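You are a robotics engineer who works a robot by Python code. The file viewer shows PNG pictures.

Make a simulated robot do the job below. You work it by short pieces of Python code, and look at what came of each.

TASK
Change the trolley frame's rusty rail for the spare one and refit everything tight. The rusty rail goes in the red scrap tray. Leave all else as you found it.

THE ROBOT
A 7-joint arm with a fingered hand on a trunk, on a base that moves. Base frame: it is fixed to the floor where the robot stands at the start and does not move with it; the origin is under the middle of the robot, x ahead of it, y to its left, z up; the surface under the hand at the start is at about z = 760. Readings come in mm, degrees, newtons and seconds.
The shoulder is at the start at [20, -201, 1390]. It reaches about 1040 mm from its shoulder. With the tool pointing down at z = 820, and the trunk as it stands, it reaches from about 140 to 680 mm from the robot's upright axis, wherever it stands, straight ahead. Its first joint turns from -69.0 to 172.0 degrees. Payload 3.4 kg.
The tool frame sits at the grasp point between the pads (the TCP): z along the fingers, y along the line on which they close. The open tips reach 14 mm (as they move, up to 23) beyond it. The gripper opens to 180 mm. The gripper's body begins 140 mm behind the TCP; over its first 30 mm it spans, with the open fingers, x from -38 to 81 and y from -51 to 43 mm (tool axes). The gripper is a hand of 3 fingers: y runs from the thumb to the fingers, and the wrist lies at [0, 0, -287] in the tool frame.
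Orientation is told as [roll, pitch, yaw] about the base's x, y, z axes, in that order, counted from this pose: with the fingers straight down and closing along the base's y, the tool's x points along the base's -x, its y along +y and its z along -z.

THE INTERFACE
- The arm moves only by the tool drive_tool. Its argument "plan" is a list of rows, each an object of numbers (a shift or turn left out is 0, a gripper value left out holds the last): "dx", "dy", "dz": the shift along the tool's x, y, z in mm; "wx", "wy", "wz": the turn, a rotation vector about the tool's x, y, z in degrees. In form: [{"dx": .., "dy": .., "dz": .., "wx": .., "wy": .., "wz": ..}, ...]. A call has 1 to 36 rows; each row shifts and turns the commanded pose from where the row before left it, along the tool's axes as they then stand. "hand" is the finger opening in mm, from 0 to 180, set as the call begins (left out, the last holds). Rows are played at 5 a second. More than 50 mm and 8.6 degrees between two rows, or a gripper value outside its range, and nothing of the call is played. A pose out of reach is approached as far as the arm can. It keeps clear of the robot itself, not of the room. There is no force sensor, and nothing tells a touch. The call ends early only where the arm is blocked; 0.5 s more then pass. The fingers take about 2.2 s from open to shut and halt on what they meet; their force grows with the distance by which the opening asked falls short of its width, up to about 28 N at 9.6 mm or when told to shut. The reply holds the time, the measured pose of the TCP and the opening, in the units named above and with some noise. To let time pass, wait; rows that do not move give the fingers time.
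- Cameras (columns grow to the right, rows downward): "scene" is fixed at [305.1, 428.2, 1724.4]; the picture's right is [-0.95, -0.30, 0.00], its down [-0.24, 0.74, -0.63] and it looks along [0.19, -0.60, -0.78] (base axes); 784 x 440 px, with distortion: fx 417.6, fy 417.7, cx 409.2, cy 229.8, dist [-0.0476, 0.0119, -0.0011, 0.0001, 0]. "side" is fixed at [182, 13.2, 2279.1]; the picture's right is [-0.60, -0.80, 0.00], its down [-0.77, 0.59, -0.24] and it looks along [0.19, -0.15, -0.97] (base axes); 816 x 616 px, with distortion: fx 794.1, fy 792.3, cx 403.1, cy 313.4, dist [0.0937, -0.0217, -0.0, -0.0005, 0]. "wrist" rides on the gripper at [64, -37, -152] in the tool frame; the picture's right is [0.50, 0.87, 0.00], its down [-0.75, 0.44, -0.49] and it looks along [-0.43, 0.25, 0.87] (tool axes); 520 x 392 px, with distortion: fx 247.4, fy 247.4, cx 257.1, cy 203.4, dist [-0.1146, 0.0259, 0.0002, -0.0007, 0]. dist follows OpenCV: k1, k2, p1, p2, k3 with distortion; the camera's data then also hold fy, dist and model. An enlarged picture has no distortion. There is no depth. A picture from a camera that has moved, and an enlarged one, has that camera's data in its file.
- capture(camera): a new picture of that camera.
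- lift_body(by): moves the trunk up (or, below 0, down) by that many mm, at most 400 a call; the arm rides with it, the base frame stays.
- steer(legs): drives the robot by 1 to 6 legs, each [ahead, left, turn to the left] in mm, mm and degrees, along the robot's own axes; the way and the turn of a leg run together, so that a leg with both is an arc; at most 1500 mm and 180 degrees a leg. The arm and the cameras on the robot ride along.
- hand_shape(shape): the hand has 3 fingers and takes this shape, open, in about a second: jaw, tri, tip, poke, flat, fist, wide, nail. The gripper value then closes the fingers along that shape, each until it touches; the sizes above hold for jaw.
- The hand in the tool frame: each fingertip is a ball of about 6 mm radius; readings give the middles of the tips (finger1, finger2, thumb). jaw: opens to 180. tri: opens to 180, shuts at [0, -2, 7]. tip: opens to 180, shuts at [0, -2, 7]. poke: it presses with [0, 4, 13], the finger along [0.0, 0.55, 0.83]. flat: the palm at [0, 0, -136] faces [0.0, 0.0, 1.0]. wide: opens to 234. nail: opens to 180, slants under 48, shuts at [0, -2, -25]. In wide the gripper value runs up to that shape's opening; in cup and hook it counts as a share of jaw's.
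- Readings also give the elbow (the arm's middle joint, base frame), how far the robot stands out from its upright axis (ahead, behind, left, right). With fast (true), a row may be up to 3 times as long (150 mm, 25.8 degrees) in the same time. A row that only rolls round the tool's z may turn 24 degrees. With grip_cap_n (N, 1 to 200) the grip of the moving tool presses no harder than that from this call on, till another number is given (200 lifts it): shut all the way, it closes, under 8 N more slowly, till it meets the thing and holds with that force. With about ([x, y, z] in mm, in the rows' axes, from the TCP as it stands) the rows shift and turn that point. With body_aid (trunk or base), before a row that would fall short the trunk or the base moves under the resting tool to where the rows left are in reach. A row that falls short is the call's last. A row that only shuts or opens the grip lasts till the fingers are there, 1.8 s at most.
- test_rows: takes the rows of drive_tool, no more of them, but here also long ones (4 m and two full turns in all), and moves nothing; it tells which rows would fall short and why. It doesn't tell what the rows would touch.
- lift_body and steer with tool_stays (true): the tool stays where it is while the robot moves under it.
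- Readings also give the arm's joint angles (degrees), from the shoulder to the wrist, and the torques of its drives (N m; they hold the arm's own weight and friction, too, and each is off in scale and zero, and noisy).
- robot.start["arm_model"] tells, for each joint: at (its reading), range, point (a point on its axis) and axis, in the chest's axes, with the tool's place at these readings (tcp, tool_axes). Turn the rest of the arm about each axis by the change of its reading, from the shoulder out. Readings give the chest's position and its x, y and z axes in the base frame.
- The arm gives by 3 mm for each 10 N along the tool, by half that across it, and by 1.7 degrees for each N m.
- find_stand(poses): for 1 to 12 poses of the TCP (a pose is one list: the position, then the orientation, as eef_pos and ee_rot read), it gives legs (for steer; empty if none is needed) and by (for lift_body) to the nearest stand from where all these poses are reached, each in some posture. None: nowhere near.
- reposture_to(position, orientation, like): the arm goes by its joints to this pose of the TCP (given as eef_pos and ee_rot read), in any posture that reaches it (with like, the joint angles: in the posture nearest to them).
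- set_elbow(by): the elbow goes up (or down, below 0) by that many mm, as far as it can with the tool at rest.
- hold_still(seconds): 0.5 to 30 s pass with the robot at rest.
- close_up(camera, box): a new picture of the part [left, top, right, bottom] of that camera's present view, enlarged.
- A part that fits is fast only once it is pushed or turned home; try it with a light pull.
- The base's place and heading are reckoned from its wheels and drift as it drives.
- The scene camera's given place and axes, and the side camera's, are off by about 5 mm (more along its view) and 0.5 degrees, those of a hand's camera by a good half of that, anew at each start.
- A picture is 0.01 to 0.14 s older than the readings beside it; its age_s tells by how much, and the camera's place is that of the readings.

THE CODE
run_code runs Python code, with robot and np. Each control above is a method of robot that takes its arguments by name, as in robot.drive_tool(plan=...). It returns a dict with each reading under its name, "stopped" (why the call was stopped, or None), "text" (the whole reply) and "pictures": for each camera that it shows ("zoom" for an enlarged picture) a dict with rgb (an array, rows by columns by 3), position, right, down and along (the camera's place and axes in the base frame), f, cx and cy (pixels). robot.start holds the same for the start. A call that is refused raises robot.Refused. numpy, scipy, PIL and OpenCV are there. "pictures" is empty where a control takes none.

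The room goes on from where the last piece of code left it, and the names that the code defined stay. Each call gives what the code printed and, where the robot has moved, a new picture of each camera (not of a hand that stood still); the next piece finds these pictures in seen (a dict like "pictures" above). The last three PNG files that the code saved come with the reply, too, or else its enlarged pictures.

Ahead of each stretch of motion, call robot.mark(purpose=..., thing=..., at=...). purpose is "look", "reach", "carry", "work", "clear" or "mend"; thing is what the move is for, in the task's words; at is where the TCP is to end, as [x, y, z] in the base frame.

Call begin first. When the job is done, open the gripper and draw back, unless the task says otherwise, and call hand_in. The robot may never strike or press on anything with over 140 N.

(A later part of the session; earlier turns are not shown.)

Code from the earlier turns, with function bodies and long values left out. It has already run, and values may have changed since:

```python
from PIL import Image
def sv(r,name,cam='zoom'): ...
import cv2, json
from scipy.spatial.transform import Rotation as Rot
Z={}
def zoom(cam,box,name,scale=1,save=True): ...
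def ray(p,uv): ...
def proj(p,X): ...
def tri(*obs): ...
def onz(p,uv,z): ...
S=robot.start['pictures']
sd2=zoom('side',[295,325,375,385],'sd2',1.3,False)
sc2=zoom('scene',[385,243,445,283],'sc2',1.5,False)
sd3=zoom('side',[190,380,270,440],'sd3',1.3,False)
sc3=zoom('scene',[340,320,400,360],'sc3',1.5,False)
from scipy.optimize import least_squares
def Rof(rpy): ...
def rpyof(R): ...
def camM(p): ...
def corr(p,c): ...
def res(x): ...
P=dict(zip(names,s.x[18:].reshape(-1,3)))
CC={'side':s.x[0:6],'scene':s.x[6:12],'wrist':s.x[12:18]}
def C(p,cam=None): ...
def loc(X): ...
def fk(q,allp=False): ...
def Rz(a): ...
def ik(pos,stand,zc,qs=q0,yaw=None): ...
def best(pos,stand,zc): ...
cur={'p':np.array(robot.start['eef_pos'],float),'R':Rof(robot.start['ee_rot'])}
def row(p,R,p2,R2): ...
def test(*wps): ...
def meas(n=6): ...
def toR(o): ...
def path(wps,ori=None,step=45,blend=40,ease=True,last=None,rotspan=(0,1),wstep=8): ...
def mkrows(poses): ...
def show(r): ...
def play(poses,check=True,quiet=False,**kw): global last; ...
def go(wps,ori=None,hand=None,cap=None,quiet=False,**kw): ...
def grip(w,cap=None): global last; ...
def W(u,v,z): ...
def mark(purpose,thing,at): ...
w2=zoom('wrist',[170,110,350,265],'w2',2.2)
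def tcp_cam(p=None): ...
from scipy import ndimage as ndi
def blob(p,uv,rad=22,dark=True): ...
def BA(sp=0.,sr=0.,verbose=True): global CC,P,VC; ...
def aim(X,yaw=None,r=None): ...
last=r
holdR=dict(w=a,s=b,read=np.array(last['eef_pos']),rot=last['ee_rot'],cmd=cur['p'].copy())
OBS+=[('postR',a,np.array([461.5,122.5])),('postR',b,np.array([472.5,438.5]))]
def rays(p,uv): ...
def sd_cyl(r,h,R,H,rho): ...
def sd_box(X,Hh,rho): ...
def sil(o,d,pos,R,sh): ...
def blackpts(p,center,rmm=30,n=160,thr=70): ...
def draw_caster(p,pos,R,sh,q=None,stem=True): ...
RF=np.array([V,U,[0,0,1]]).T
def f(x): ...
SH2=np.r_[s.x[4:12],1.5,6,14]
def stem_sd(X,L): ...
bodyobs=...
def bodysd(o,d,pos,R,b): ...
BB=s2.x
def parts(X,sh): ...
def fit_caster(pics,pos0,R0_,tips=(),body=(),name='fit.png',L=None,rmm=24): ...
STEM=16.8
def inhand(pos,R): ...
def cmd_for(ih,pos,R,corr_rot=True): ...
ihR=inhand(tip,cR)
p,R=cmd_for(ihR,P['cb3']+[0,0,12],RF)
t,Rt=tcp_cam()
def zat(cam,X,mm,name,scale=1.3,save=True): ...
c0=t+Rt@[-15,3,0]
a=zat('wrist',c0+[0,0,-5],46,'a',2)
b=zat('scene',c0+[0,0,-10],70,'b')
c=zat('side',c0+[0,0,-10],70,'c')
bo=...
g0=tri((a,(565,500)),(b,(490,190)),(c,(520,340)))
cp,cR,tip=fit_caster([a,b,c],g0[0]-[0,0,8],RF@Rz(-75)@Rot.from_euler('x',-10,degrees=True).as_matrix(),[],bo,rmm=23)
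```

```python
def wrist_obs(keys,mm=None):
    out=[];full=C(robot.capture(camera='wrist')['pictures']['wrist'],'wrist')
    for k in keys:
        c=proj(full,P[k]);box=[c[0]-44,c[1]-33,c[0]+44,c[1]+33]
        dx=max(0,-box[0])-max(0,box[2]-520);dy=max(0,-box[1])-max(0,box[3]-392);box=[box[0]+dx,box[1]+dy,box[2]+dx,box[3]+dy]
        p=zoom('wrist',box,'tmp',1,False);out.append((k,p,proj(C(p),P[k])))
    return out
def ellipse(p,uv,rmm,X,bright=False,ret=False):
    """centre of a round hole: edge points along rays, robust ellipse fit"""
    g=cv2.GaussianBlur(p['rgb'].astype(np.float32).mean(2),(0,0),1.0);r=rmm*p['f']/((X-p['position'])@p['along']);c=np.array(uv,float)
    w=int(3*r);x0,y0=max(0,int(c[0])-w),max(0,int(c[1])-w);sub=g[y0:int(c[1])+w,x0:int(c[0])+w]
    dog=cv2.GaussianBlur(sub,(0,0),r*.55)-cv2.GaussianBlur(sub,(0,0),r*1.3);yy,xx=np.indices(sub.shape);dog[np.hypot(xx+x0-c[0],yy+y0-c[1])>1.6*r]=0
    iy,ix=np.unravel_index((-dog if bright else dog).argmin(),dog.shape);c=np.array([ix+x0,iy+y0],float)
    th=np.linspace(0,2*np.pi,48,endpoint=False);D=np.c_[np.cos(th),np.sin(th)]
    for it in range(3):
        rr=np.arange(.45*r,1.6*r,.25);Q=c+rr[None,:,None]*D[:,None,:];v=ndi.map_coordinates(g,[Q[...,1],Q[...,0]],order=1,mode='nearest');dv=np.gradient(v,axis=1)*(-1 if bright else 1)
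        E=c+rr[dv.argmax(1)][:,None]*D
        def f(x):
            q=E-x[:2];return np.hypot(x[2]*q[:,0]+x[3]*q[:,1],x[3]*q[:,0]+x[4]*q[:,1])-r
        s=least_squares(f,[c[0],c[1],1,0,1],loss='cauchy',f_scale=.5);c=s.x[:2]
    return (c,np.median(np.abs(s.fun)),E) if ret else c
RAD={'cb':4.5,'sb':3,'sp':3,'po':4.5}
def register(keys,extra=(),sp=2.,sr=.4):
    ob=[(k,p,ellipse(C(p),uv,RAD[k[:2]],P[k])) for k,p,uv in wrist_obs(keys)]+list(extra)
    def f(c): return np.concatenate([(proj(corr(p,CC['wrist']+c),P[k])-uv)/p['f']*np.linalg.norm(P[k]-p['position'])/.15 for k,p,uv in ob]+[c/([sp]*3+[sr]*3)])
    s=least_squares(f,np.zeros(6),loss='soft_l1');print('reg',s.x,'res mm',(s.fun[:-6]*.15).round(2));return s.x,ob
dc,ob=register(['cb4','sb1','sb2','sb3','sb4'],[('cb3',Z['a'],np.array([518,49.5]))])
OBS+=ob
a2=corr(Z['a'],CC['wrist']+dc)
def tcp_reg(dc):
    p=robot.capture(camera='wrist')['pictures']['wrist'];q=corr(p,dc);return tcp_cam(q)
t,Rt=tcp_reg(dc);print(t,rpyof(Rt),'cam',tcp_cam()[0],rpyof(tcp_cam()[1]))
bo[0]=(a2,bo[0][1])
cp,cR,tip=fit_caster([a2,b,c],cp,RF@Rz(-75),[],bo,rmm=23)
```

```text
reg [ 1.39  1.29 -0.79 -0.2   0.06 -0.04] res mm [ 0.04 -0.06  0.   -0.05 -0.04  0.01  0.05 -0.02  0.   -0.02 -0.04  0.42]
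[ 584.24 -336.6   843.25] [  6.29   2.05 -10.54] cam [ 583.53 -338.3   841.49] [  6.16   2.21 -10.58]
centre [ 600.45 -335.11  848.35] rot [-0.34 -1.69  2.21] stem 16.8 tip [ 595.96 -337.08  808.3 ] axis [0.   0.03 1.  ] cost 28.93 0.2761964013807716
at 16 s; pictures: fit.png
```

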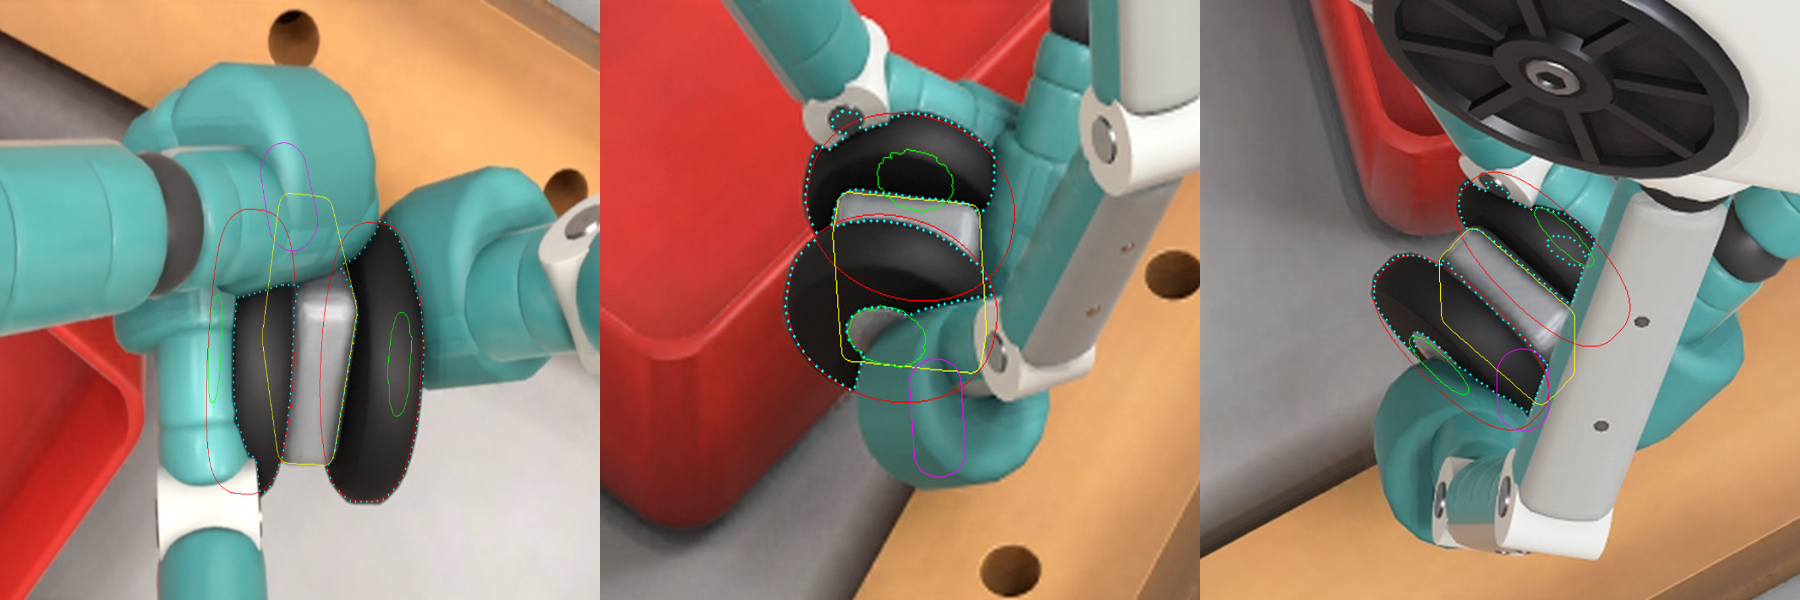

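```python
P['postR']=tri((C(holdR['w']),(461.5,122.5)),(C(holdR['s']),(472.5,438.5)))[0]
RAD.update({'bo':5})
def fixed_obs(cam,keys):
    out=[];full=C(S[cam],cam);hw,hh=(65,36.5) if cam=='scene' else (67,50.5)
    for k in keys:
        c=proj(full,P[k]);p=zoom(cam,[c[0]-hw,c[1]-hh,c[0]+hw,c[1]+hh],'tmp',1,False)
        uv,e,E=ellipse(C(p),proj(C(p),P[k]),RAD[k[:2]],P[k],bright=k[:2]=='bo',ret=True);out.append((k,p,uv));print(k,cam,(uv-proj(C(p),P[k])).round(1),round(e,2),end='; ')
    return out
new=fixed_obs('scene',['cb1','cb2','cb4','sb1','sb2','sb3','sb4','sp1','sp2','postR'])+fixed_obs('side',['cb1','cb2','cb4','sb1','sb2','sb3','sb4','sp1','sp2','postR'])
OBS=[o for o in OBS if not any(o[0]==n[0] and o[1]['cam']==n[1]['cam'] for n in new)]+new
print();BA(1.5,.2)
print([ (k,p['age_s']) for k,p in (('w',a),('sc',b),('sd',c))])
```

```text
cb1 scene [-0.1  0.6] 0.13; cb2 scene [-0.5  0.3] 0.15; cb4 scene [-0.3  0.1] 0.19; sb1 scene [-0.5  0.5] 0.13; sb2 scene [-0.2  0.7] 0.19; sb3 scene [-0.1  0.7] 0.16; sb4 scene [0.2 0.4] 0.17; sp1 scene [-0.4  0.2] 0.15; sp2 scene [-0.  -0.5] 0.16; postR scene [-0.3 -0.7] 0.14; cb1 side [0.  0.4] 0.09; cb2 side [ 0.1 -0. ] 0.1; cb4 side [-0.2 -0.1] 0.09; sb1 side [-0.1  0.3] 0.11; sb2 side [0.1 0.3] 0.11; sb3 side [0.3 0.4] 0.12; sb4 side [0.2 0.3] 0.12; sp1 side [ 0.  -0.2] 0.11; sp2 side [ 0.1 -0.5] 0.15; postR side [-0.5 -0.2] 0.11; 
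cost 15.9987904658635 {'side': array([ 1.52,  2.24,  5.27,  0.18,  0.14, -0.03]), 'scene': array([-0.44,  1.97, -0.41,  0.05, -0.02,  0.63]), 'wrist': array([-0.35,  0.48, -0.71,  0.3 ,  0.09,  0.05])} [[-0.34  0.08 -0.    0.08 -0.01  0.02]
 [-0.64 -0.43  0.44  0.15  0.07  0.06]
 [-0.24 -0.27 -0.06  0.02 -0.02 -0.  ]
 [ 1.08  0.92 -0.56 -0.08  0.02 -0.04]]
[('yhole', 'wrist', [-0.2, -1.6]), ('scR', 'wrist', [-0.6, 1.0]), ('hubR', 'wrist', [0.2, -1.0]), ('cb3', 'side', [0.8, 0.6]), ('cb3', 'wrist', [0.0, -1.0]), ('bolt3', 'side', [0.3, -0.9])]
blkc [888.33 198.91 831.18]; blkc2 [819.25 193.46 831.2 ]; blkc3 [872.2  387.84 831.17]; blkfoot [819.04 193.07 761.5 ]; bolt1 [445.24 -16.23 774.7 ]; bolt2 [683.18 -47.13 774.72]; bolt3 [461.25 102.26 774.75]; cb1 [ 600.32 -218.15  788.79]; cb2 [ 592.56 -277.71  788.79]; cb3 [ 584.51 -337.21  788.84]; cb4 [ 577.1  -396.68  788.82]; gtop [841.27 332.35 986.78]; hubL [474.07 147.78 994.24]; hubR [446.44 -62.59 994.31]; postR [458.97 -68.6  971.62]; sb1 [ 527.09 -238.82  780.99]; sb2 [ 521.9  -278.47  780.98]; sb3 [ 516.73 -318.15  780.91]; sb4 [ 511.52 -357.83  780.92]; scFL [681.66  93.97 975.59]; scFR [661.31 -64.73 975.63]; scL [483.96 120.01 975.88]; scR [463.19 -38.67 975.65]; sp1 [ 394.5  -348.9   774.47]; sp2 [ 432.43 -504.47  774.62]; spfoot [ 380.26 -331.51  761.42]; yhole [849.36 248.11 831.26]; ytop [850.19 246.13 956.22]; 
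[('w', 0.039), ('sc', 0.04), ('sd', 0.021)]
at 16 s; pictures: 142_zoom.png, 143_zoom.png, 144_zoom.png
```

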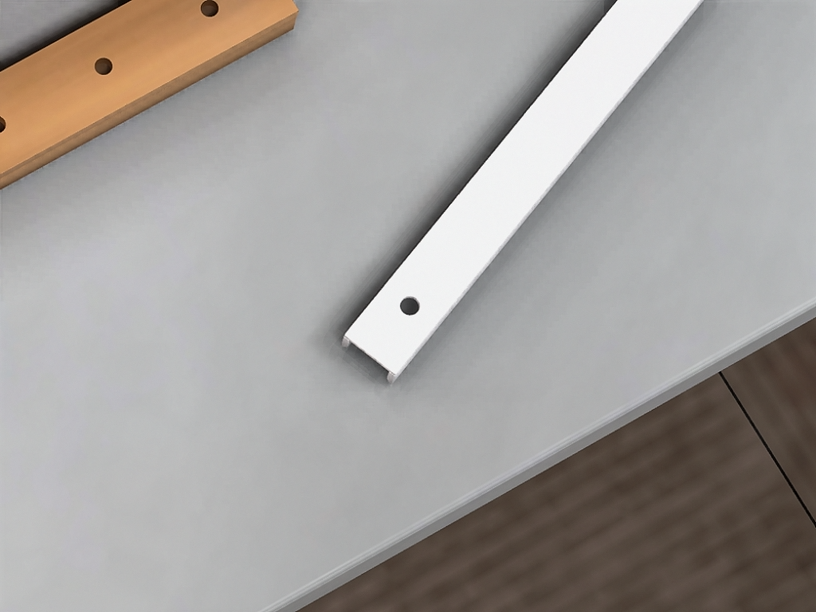

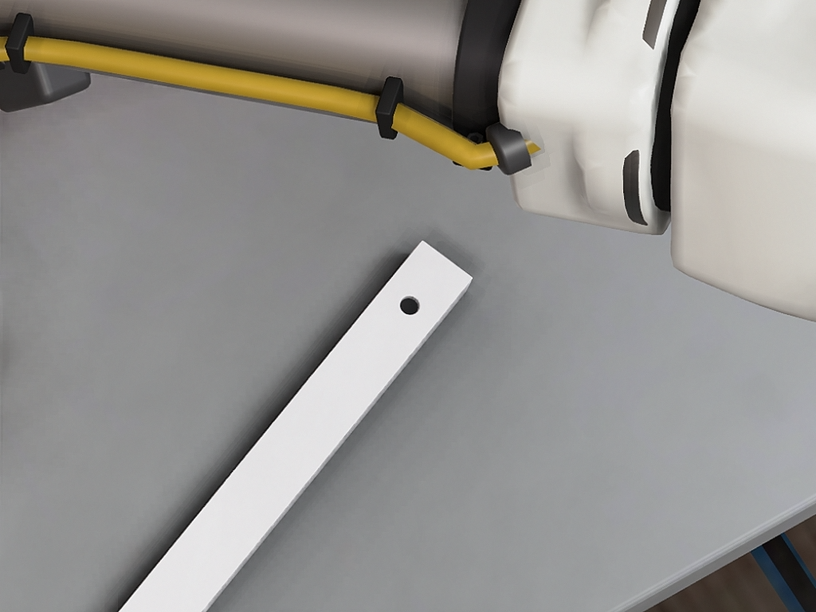

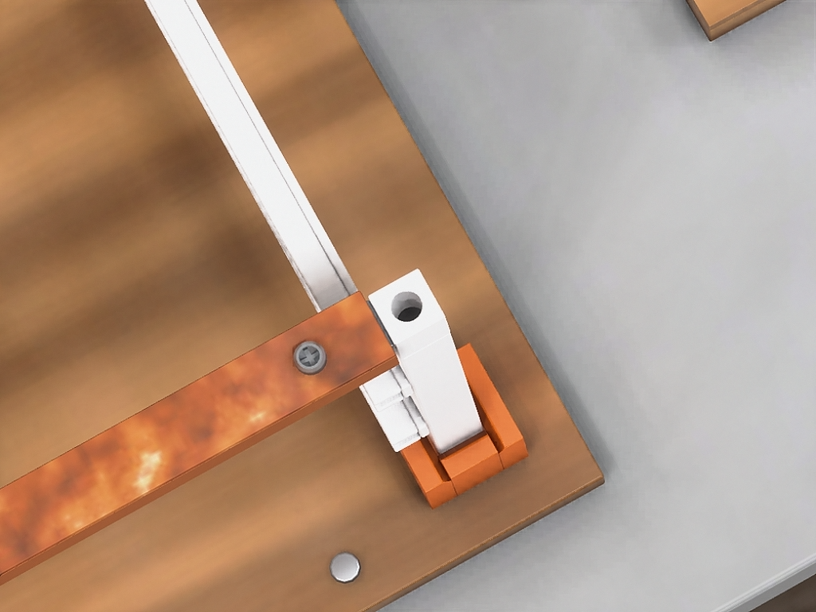

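```python
def CV(p):
    c=CC[p['cam']]
    if p['cam']=='wrist': c=c+VC.get(tuple(p['position']),0)
    return corr(p,c)
_bp=blackpts
def blackpts(p,center,rmm=30,n=220,thr=70):
    q=_bp(p,center,rmm,n,thr);im=p['rgb'].astype(int);teal=(im[...,1]-im[...,0]>25)&(im[...,2]-im[...,0]>20)
    k=max(5,int(.8*p['f']/np.linalg.norm(center-p['position'])));d=ndi.distance_transform_edt(~teal)
    return q[d[q[:,1].astype(int),q[:,0].astype(int)]>k]
def fit_caster(pics,pos0,R0_,tips=(),body=(),name='fit.png',L=3,rmm=24,so=.3):
    data=[];ix={id(p):i for i,p in enumerate(pics)}
    for p in pics:
        q=blackpts(p,pos0,rmm);data.append((p,q,rays(p,q)))
    tr=[(p,rays(p,uv)) for p,uv in tips];br=[(p,rays(p,uv)) for p,uv in body]
    def off(x,p): i=ix[id(p)];return camM(p)[:,:2]@x[8+2*i:10+2*i]
    def f(x):
        R=R0_@Rot.from_rotvec(np.radians(x[3:6])).as_matrix();r=[sil(o+off(x,p),d,x[:3],R,SH2)-x[7] for p,q,(o,d) in data]
        for p,(o,d) in tr:
            o=o+off(x,p);t=((x[:3]-o)@d.T)[:,None]+np.linspace(0,60,241);r.append(2*stem_sd((o+t[...,None]*d[:,None,:]-x[:3])@R,x[6]).min(1))
        r+=[2*bodysd(o+off(x,p),d,x[:3],R,BB) for p,(o,d) in br]
        return np.concatenate(r+[[(x[6]-STEM)*L,x[7]],x[8:]*.2/so])
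    sols=[]
    for tilt in (-8,0,8):
        x=np.r_[pos0,tilt,0,0,STEM,0,np.zeros(2*len(pics))]
        for fs in (1.,.25): s=least_squares(f,x,loss='cauchy',f_scale=fs);x=s.x
        sols.append(s)
    best=min(sols,key=lambda s:s.cost);print([(round(s.cost,2),round(s.x[3],1)) for s in sols])
    x=best.x;R=R0_@Rot.from_rotvec(np.radians(x[3:6])).as_matrix();tip=x[:3]+R@[0,-4.5,-23.3-x[6]]
    print('centre',x[:3],'rot',x[3:6],'stem',round(x[6],1),'tip',tip,'axis',R[:,2],'offs',x[7:],'med',round(np.median(np.abs(best.fun)),2))
    ims=[draw_caster(p,x[:3]-off(x,p),R,SH2,q) for p,q,_ in data];Image.fromarray(np.hstack([cv2.resize(i,(520,520)) for i in ims])).save(name)
    return x[:3],R,tip
a2,b2,c2=CV(Z['a']),CV(Z['b']),CV(Z['c'])
bo=[(p,q) for p,(_,q) in zip((a2,b2,c2),bo)]
cp,cR,tip=fit_caster([a2,b2,c2],cp,RF@Rz(-75),[],bo,rmm=23)
print(onz(a2,(518,49.5),788.8),P['cb3'],(P['cb2']+P['cb4'])/2)
```

```text
[(np.float64(13.65), np.float64(-0.8)), (np.float64(13.52), np.float64(-1.0)), (np.float64(13.57), np.float64(-1.0))]
centre [ 598.03 -336.45  851.04] rot [-1.01 -3.99  1.94] stem 16.8 tip [ 593.31 -340.05  811.13] axis [0.01 0.07 1.  ] offs [-0.19  0.14  0.02  1.89 -2.65  1.67 -0.11] med 0.17
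[ 584.43 -337.24  788.8 ] [ 584.51 -337.21  788.84] [ 584.83 -337.2   788.81]
at 16 s; pictures: fit.png
```

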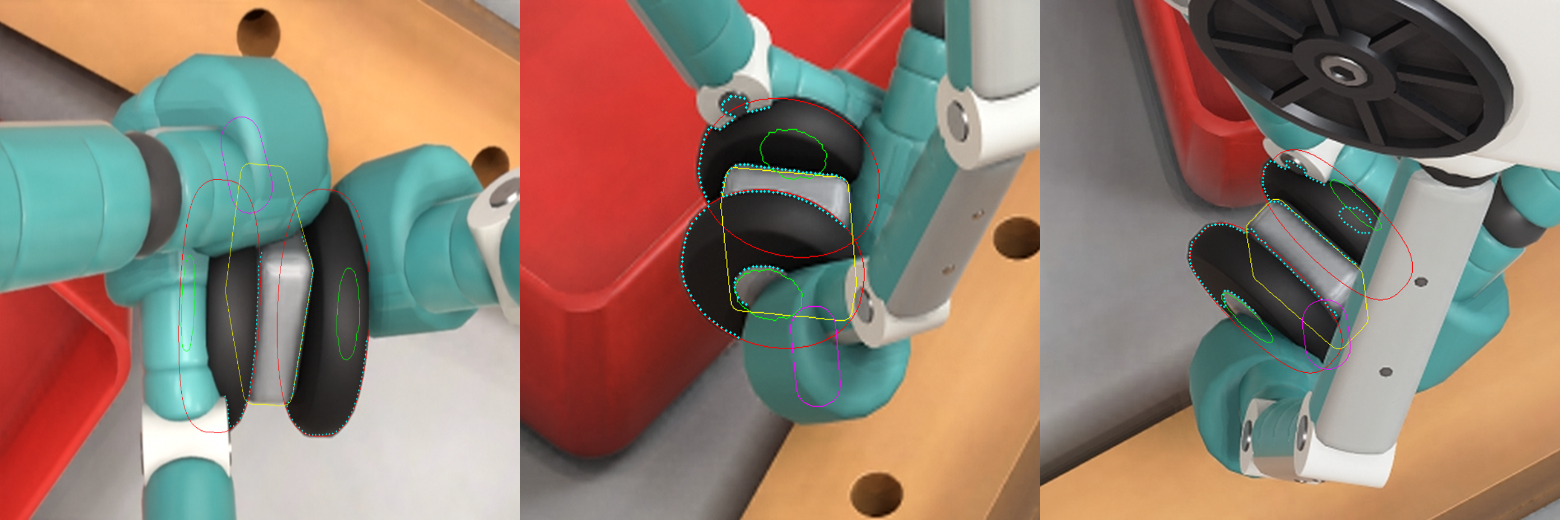

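```python
def rob(r,s): return np.sign(r)*s*np.sqrt(np.log1p((r/s)**2))
def snap(p,q,rng=5):
    g=cv2.GaussianBlur(p['rgb'].astype(np.float32).mean(2),(0,0),1.0);gb=cv2.GaussianBlur(g,(0,0),2.5);gy,gx=np.gradient(gb)
    n=np.c_[ndi.map_coordinates(gx,q.T[::-1],order=1),ndi.map_coordinates(gy,q.T[::-1],order=1)];n/=np.linalg.norm(n,axis=1)[:,None]+1e-9
    ts=np.arange(-rng,rng+.01,.25);Q=q[:,None]+ts[None,:,None]*n[:,None];v=ndi.map_coordinates(g,[Q[...,1],Q[...,0]],order=3,mode='nearest');dv=np.gradient(v,axis=1)
    return q+ts[dv.argmax(1)][:,None]*n
_bp2=blackpts
def blackpts(p,center,rmm=30,n=200,thr=70): return snap(p,_bp2(p,center,rmm,n,thr))
U=(P['scL']-P['scR']+P['scFL']-P['scFR']);U[2]=0;U/=np.linalg.norm(U);V=np.array([U[1],-U[0],0]);O=(P['scL']+P['scR'])/2;O[2]=0;RF=np.array([V,U,[0,0,1]]).T
sets=[([CV(sd2),CV(sc2),CV(w2)],W(-105.8,-.2,994.4),RF),([CV(sd3),CV(sc3)],W(105.8,0,994.4),RF@Rz(180)),([CV(holdR['w']),CV(holdR['s'])],np.array([460.4,-59.2,1044]),RF@Rot.from_rotvec(np.radians([-6.5,-2.5,2.9])).as_matrix()),([a2,b2,c2],np.array([599.6,-335.5,847.5]),RF@Rz(-73))]
D=[[rays(p,blackpts(p,c0,23)) for p in ps] for ps,c0,R in sets]
def f(x):
    r=[]
    for i,(ps,c0,R) in enumerate(sets):
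        y=x[4+6*i:10+6*i];R=R@Rot.from_rotvec(np.radians(y[3:])).as_matrix();r+=[rob(sil(o,d,c0+y[:3],R,x[:4]),.2) for o,d in D[i]]+[y[3:4]*.05]
    return np.concatenate(r)
s=least_squares(f,np.r_[16,9,4.6,3.8,np.zeros(24)]);print(s.x[:4],s.x[4:].reshape(4,6),np.median(np.abs(s.fun)));SH2=s.x[:4]
pos_=sets[0][1]+s.x[4:7];print(loc(pos_),loc(sets[1][1]+s.x[10:13]),loc(P['postR']))
bodyobs2=[(CV(p),q) for p,(_,q) in zip((sd2,sc2,w2),bodyobs)];br=[rays(p,q) for p,q in bodyobs2]
s2=least_squares(lambda b:np.concatenate([rob(bodysd(o,d,pos_,RF,b),.3) for o,d in br]+[(b-[11,4.5,8,-1,1.5,-19])*.05]),BB);print(s2.x);BB=s2.x
def fit_caster(pics,pos0,R0_,tips=(),body=(),name='fit.png',L=3,rmm=23,so=.3):
    data=[];ix={id(p):i for i,p in enumerate(pics)}
    for p in pics:
        q=blackpts(p,pos0,rmm);data.append((p,q,rays(p,q)))
    tr=[(p,rays(p,uv)) for p,uv in tips];br=[(p,rays(p,uv)) for p,uv in body]
    def off(x,p): i=ix[id(p)];return camM(p)[:,:2]@x[7+2*i:9+2*i]
    def f(x,fs):
        R=R0_@Rot.from_rotvec(np.radians(x[3:6])).as_matrix();r=[sil(o+off(x,p),d,x[:3],R,SH2) for p,q,(o,d) in data]
        for p,(o,d) in tr:
            o=o+off(x,p);t=((x[:3]-o)@d.T)[:,None]+np.linspace(0,60,241);r.append(2*stem_sd((o+t[...,None]*d[:,None,:]-x[:3])@R,x[6]).min(1))
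        r+=[2*bodysd(o+off(x,p),d,x[:3],R,BB) for p,(o,d) in br]
        return np.r_[rob(np.concatenate(r),fs),(x[6]-STEM)*L,x[7:]*.3/so]
    sols=[]
    for tilt in (-8,0,8):
        x=np.r_[pos0,tilt,0,0,STEM,np.zeros(2*len(pics))]
        for fs in (1.,.25): s=least_squares(f,x,args=(fs,));x=s.x
        sols.append(s)
    best=min(sols,key=lambda s:s.cost);print([(round(float(s.cost),2),round(float(s.x[3]),1)) for s in sols])
    x=best.x;R=R0_@Rot.from_rotvec(np.radians(x[3:6])).as_matrix();tip=x[:3]+R@[0,-4.5,-23.3-x[6]]
    print('centre',x[:3],'rot',x[3:6],'stem',round(x[6],1),'tip',tip,'axis',R[:,2],'offs',x[7:],'med',round(np.median(np.abs(best.fun)),2))
    ims=[draw_caster(p,x[:3]-off(x,p),R,SH2,q) for p,q,_ in data];Image.fromarray(np.hstack([cv2.resize(i,(520,520)) for i in ims])).save(name)
    return x[:3],R,tip
cp,cR,tip=fit_caster([a2,b2,c2],np.array([599.6,-335.5,847.5]),RF@Rz(-75),[],bo)
```

```text
[15.97  9.17  4.29  3.32] [[-0.05  0.02  0.05  0.25  0.34 -0.09]
 [ 0.11  0.55 -0.27  0.2  -0.42 -0.18]
 [-0.22  0.26 -0.06  0.86  1.24  0.68]
 [ 0.31 -0.18  0.35  1.42 -4.76 -0.44]] 0.10826632145819062
[-105.79   -0.25  994.45] [106.36   0.04 994.13] [-110.24   -0.44  971.62]
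[ 10.82   4.19   8.14  -1.03   1.9  -18.07]
[(13.1, 1.3), (13.1, 1.3), (13.1, 1.3)]
centre [ 599.75 -335.66  848.23] rot [ 1.33 -4.67  1.95] stem 16.8 tip [ 596.73 -339.5   808.17] axis [-0.04  0.08  1.  ] offs [-0.01  0.01  0.02 -0.27 -0.07  0.2 ] med 0.16
at 16 s; pictures: fit.png
```

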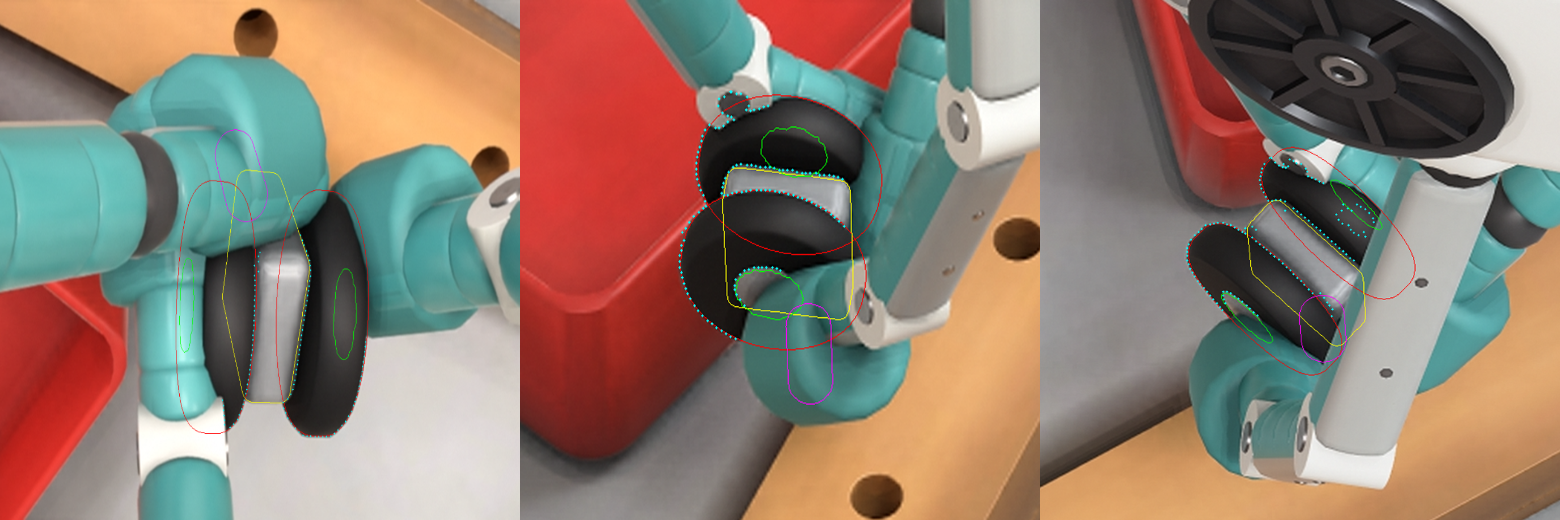

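```python
def upright(R):
    z=R[:,2];ax=np.cross(z,[0,0,1]);n=np.linalg.norm(ax)
    return Rot.from_rotvec(ax/n*np.arcsin(n)).as_matrix() if n>1e-9 else np.eye(3)
def move_pt(pt,target,dR=np.eye(3)):
    """commanded pose after turning by dR (base axes) about the held point pt and bringing it to target"""
    t=np.array(last['eef_pos']);return cur['p']+(target+dR@(t-pt))-t,dR@cur['R']
h3=(P['cb3']+(P['cb2']+P['cb4'])/2)/2
dR=upright(cR);p,R=move_pt(tip,h3+[0,0,4],dR);print(p,rpyof(R))
mark('carry','right caster into the caster block',p-[0,0,20])
go([p],R,step=6,wstep=2);print(last['fingertips'])
c0=h3+[0,0,4]+dR@(cp-tip);R0_=dR@cR
def look3(c0,mm=(46,70,70),dz=-8):
    zat('wrist',c0+[0,0,dz],mm[0],'a',2);zat('scene',c0+[0,0,dz],mm[1],'b');zat('side',c0+[0,0,dz],mm[2],'c')
look3(c0);pa,pb,pc_=Z['a'],Z['b'],Z['c']
dc,ob=register(['cb4','sb1','sb2','sb3','sb4']);a2,b2,c2=corr(pa,CC['wrist']+dc),C(pb),C(pc_)
cp,cR,tip=fit_caster([a2,b2,c2],c0,R0_);print(tip-h3)
```

```text
[ 575.74 -340.72  827.93] [ 10.36   5.23 -10.21]
t 17.7 pos [ 574.6 -336.8  827.9] d [-1.14  3.92 -0.03] rot [10.3, 5.1, -10.1] w 10.1 stop None
   q [57.4, 49.4, -79.4, 78.9, 83.4, -69.3, -52.8] tq [14.46, 9.74, 9.02, 1.57, -0.81, -0.09, 0.02] chest [3.7, -6.8, 1389.4]
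[[-8.9, 19.5, 2.5], [-4.5, -16.3, -2.8], [-0.6, 3.4, -0.5]]
reg [-0.82 -0.08  0.15  0.   -0.04 -0.07] res mm [ 0.01 -0.   -0.    0.01  0.01 -0.02 -0.01  0.01 -0.01  0.  ]
[(10.93, -3.0), (10.93, -3.0), (10.93, -3.0)]
centre [ 590.72 -335.38  833.81] rot [-2.99  0.81  0.36] stem 16.8 tip [ 584.14 -335.95  794.01] axis [ 0.05 -0.01  1.  ] offs [ 0.03 -0.08 -0.14 -0.27  0.02  0.18] med 0.14
[-0.53  1.26  5.19]
at 18 s; pictures: scene, wrist, side, b.png, c.png, fit.png
```

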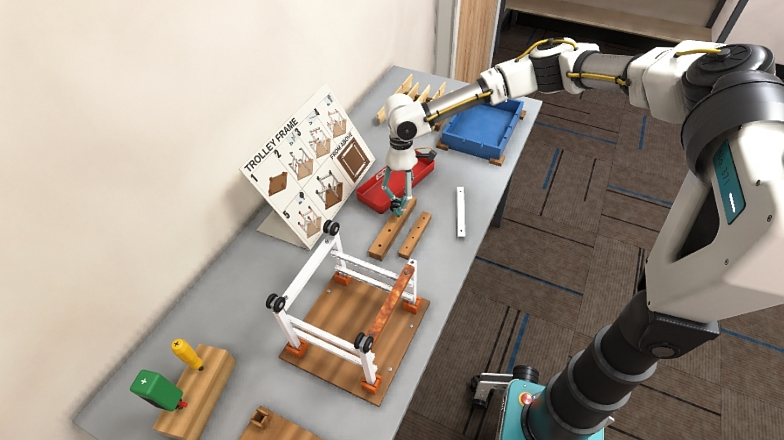

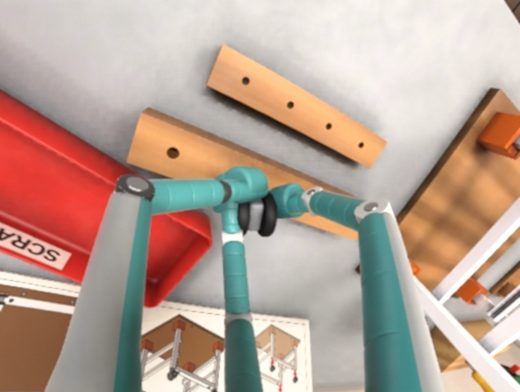

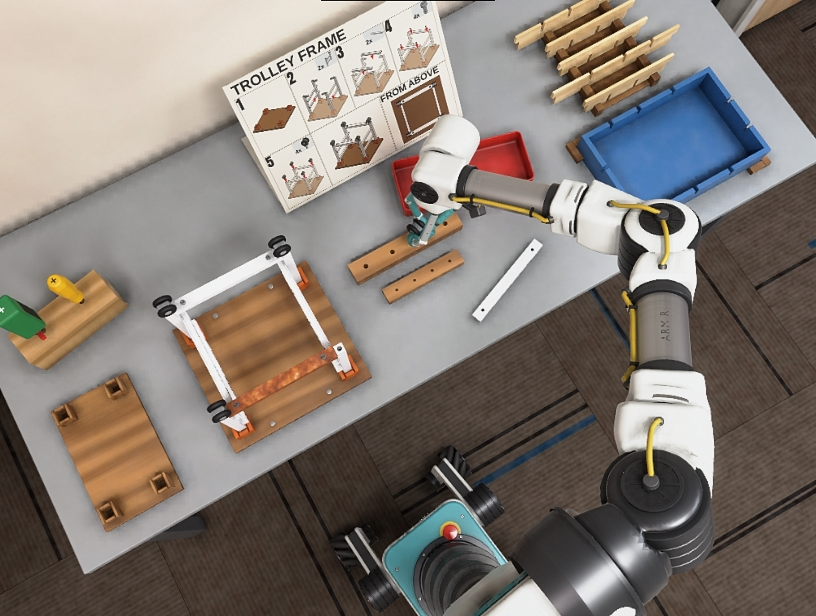

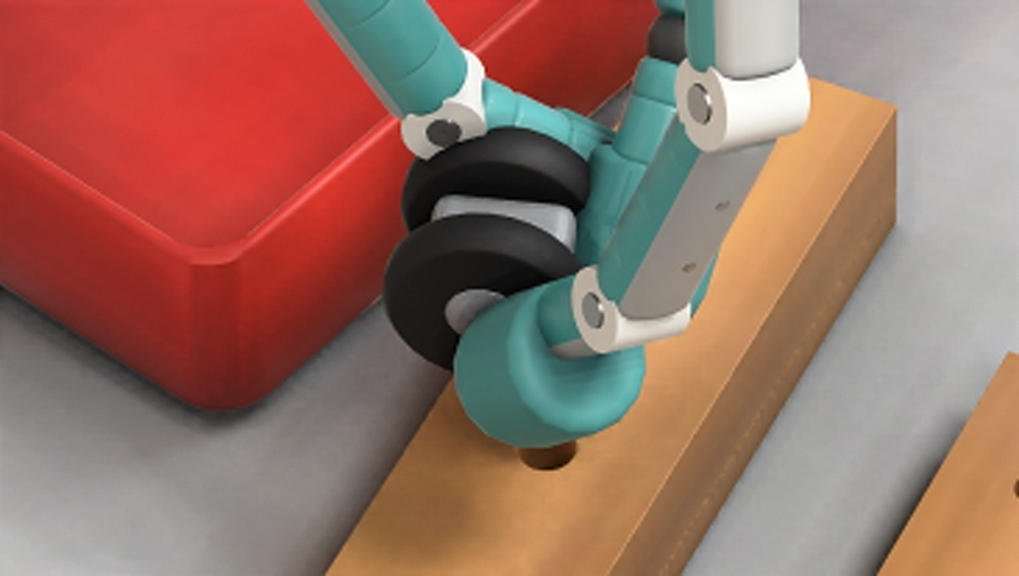

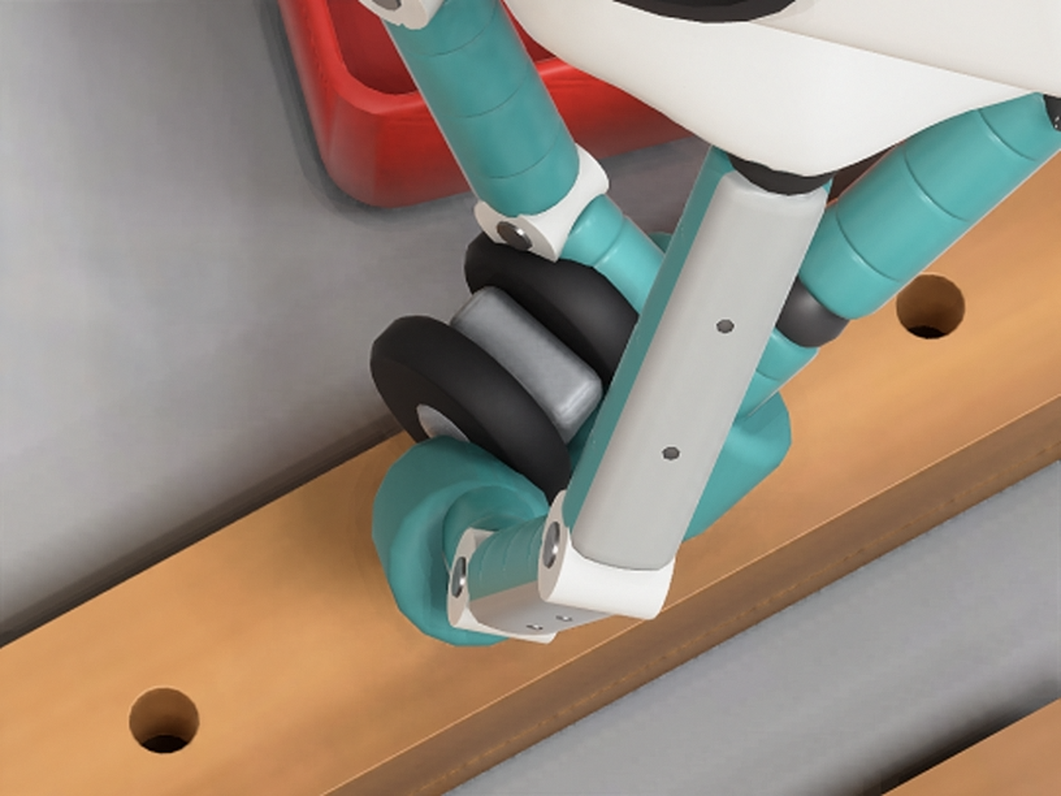

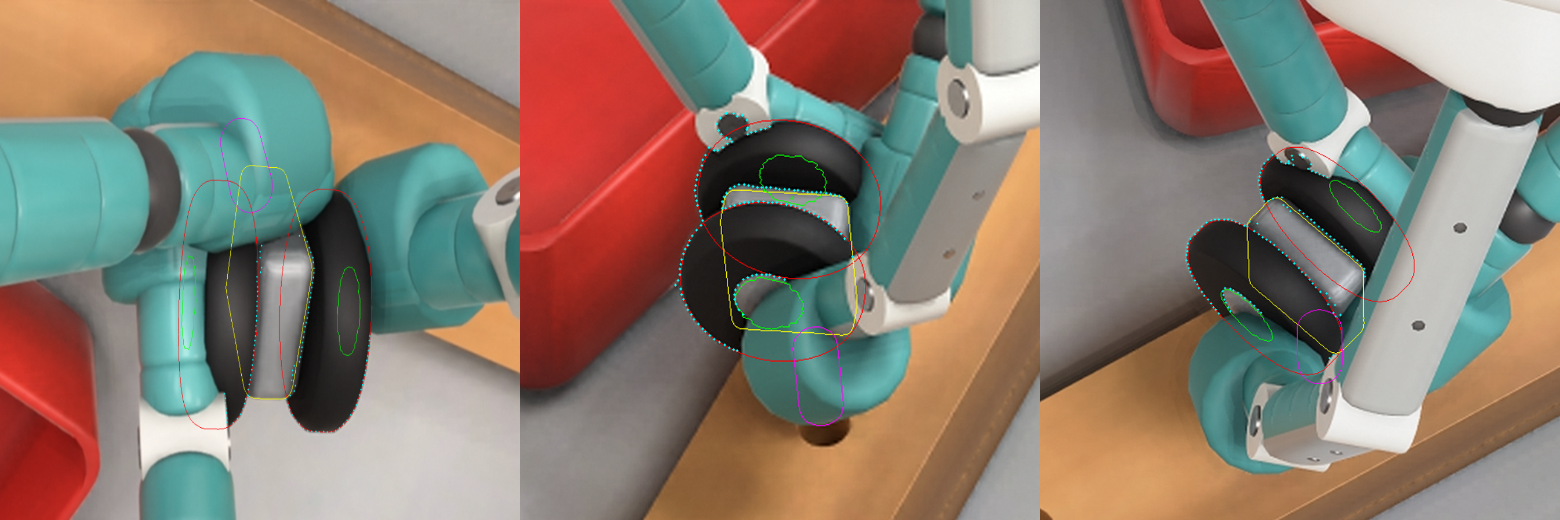

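```python
go([cur['p']+[0.1,-1.2,-2.5],cur['p']+[0.1,-1.2,-11]],step=2.5,blend=1);print(last['fingertips'])
def refit(c0,R0_,keys,**k):
    look3(c0);pa,pb,pc_=Z['a'],Z['b'],Z['c']
    dc,ob=register(keys);return fit_caster([corr(pa,CC['wrist']+dc),C(pb),C(pc_)],c0,R0_,**k)
cp,cR,tip=refit(cp+[0,-1.2,-11],cR,['cb4','sb1','sb2','sb3','sb4']);print(tip-h3)
import os
os.remove('c.png')
```

```text
t 19.8 pos [ 576.5 -340.8  818.4] d [0.66 1.12 1.47] rot [10.3, 5.2, -10.3] w 2.6 stop None
   q [56.7, 48.6, -79.4, 77.0, 83.3, -68.6, -53.9] tq [15.06, 8.94, 8.89, 1.8, -0.81, -0.02, 0.01] chest [3.6, -6.7, 1389.4]
[[-13.7, 15.5, 2.2], [5.1, -22.0, -7.3], [0.0, 8.2, -1.8]]
reg [ 0.71 -0.41  0.05  0.04  0.04  0.02] res mm [ 0.02  0.01 -0.01 -0.    0.02  0.   -0.03  0.03  0.01 -0.04]
[(21.0, 2.5), (25.58, 4.1), (25.58, 4.1)]
centre [ 593.44 -339.92  825.28] rot [  2.54  -8.47 -11.13] stem 16.8 tip [ 589.02 -345.38  785.55] axis [-0.    0.14  0.99] offs [-0.16 -0.02 -0.22 -0.25 -0.03  0.42] med 0.28
[ 4.35 -8.18 -3.28]
at 20 s; pictures: scene, wrist, side, a.png, b.png, fit.png
```

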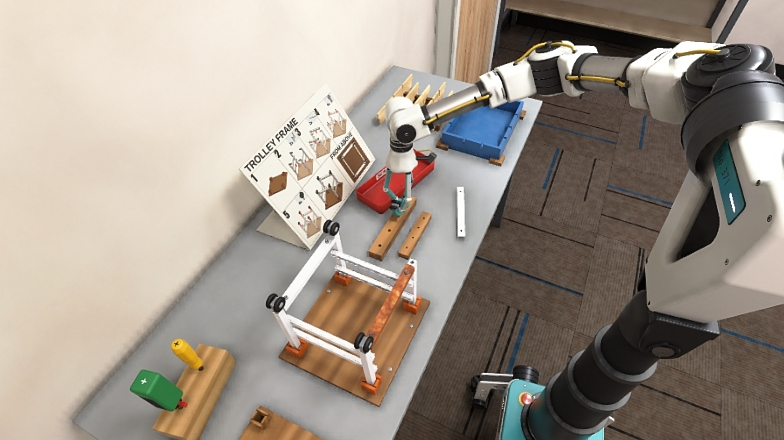

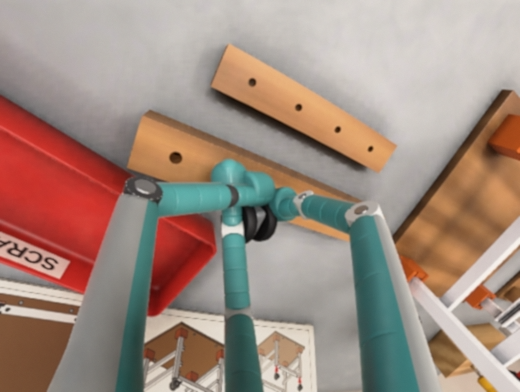

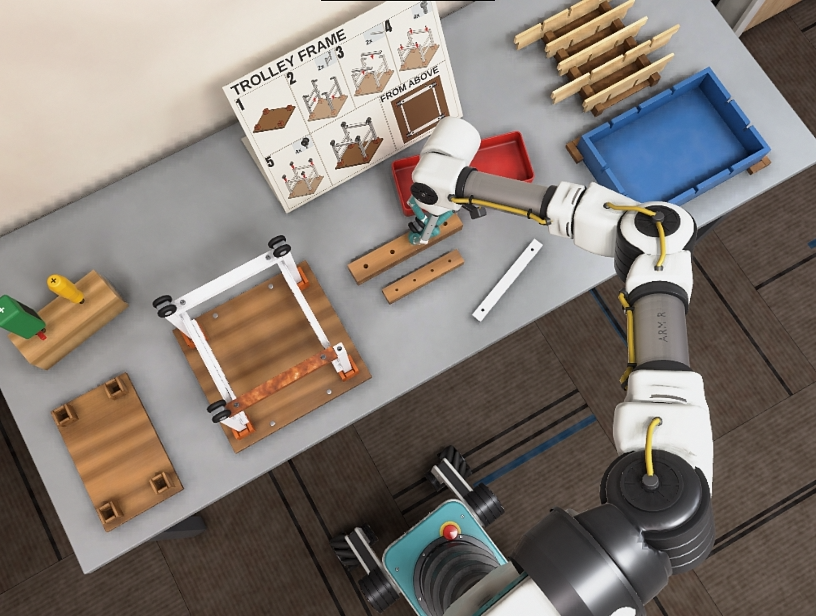

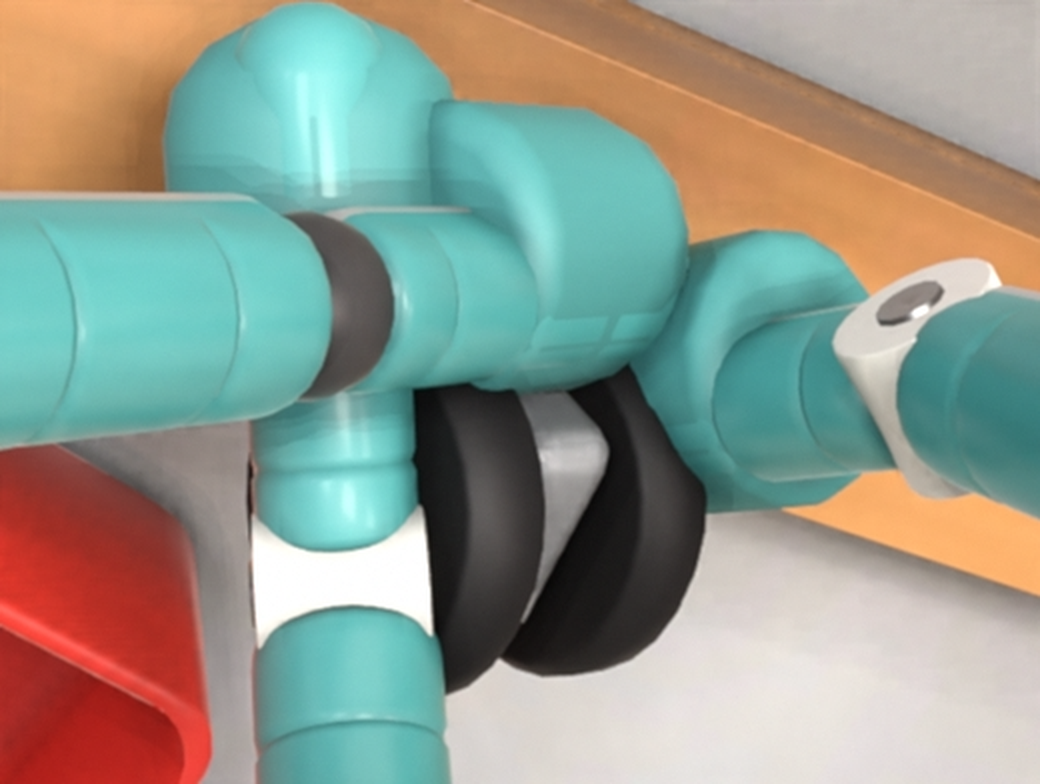

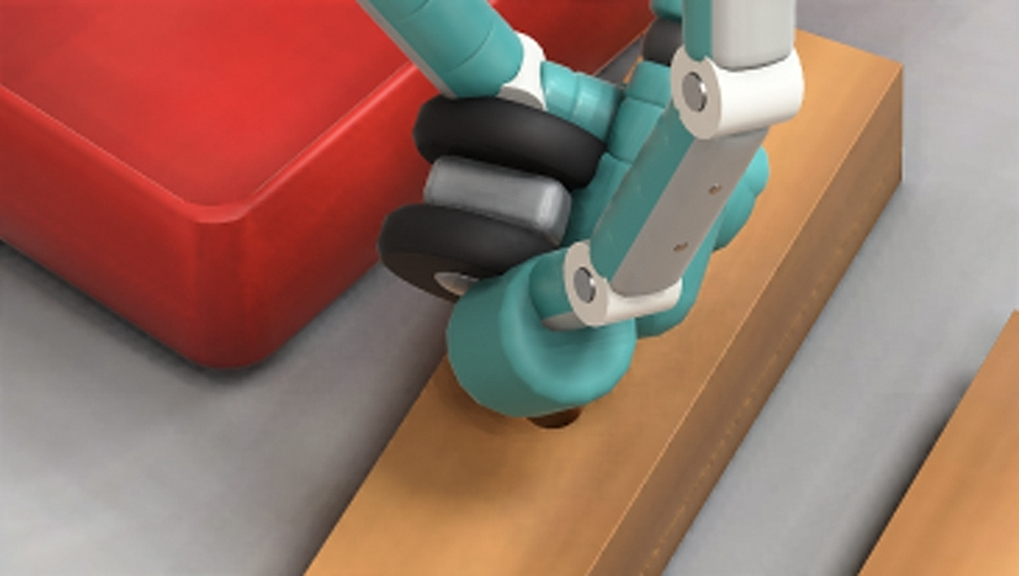

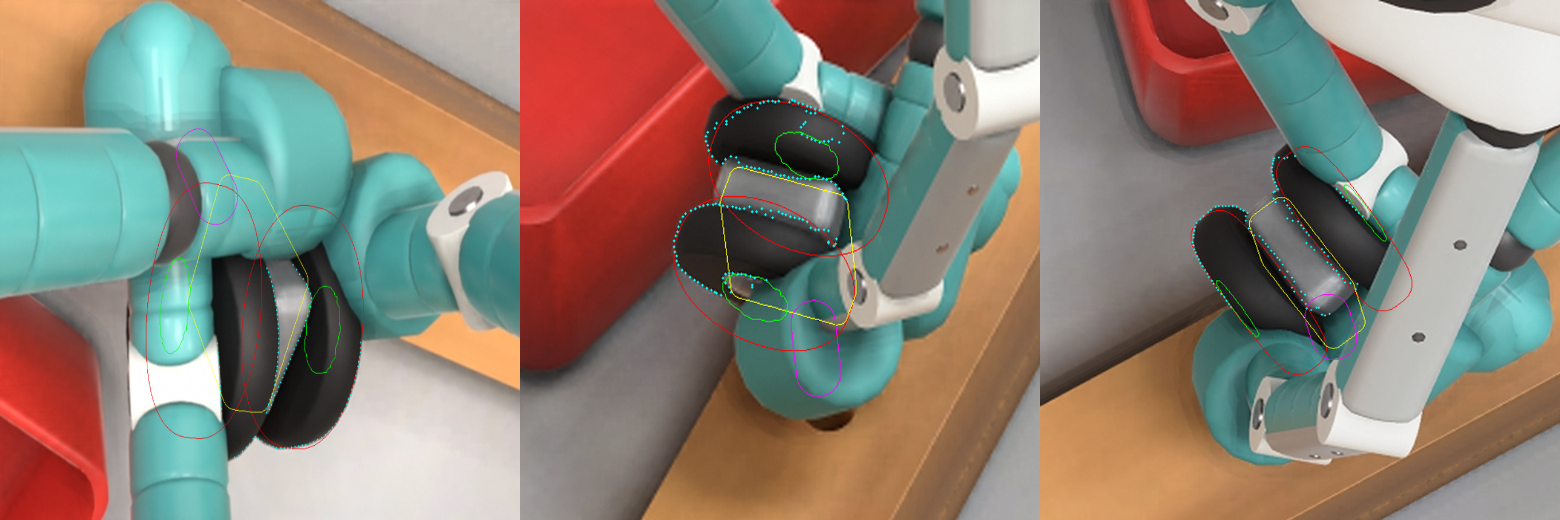

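```python
pa,pb,pc_=Z['a'],Z['b'],Z['c']
dc,ob=register(['cb4','sb1','sb2','sb3','sb4']);a2,b2,c2=corr(pa,CC['wrist']+dc),C(pb),C(pc_)
Image.fromarray(c2['rgb']).save('c.png')
Rg=RF@Rz(-88)@Rot.from_euler('y',-22,degrees=True).as_matrix()
bo=[(a2,[(570,394),(595,425),(607,450),(600,480),(565,550),(525,620)]),(b2,[(424,198),(430,170),(442,157),(500,168),(555,180),(571,200),(563,232)])]
cp,cR,tip=fit_caster([a2,b2,c2],np.array([594,-335,828.]),Rg,[],bo);print(tip-h3)
```

```text
reg [ 0.72 -0.4   0.05  0.05  0.04  0.02] res mm [ 0.02  0.01 -0.01 -0.    0.02  0.01 -0.03  0.03  0.01 -0.04]
[(25.86, -3.6), (26.82, -9.6), (25.86, -3.6)]
centre [ 591.77 -336.78  833.27] rot [-3.56  1.53  4.13] stem 16.8 tip [ 583.45 -350.34  796.19] axis [0.1  0.34 0.93] offs [-0.82 -0.64  0.06 -1.37 -1.48  1.16] med 0.29
[ -1.22 -13.14   7.37]
at 20 s; pictures: c.png, fit.png
```

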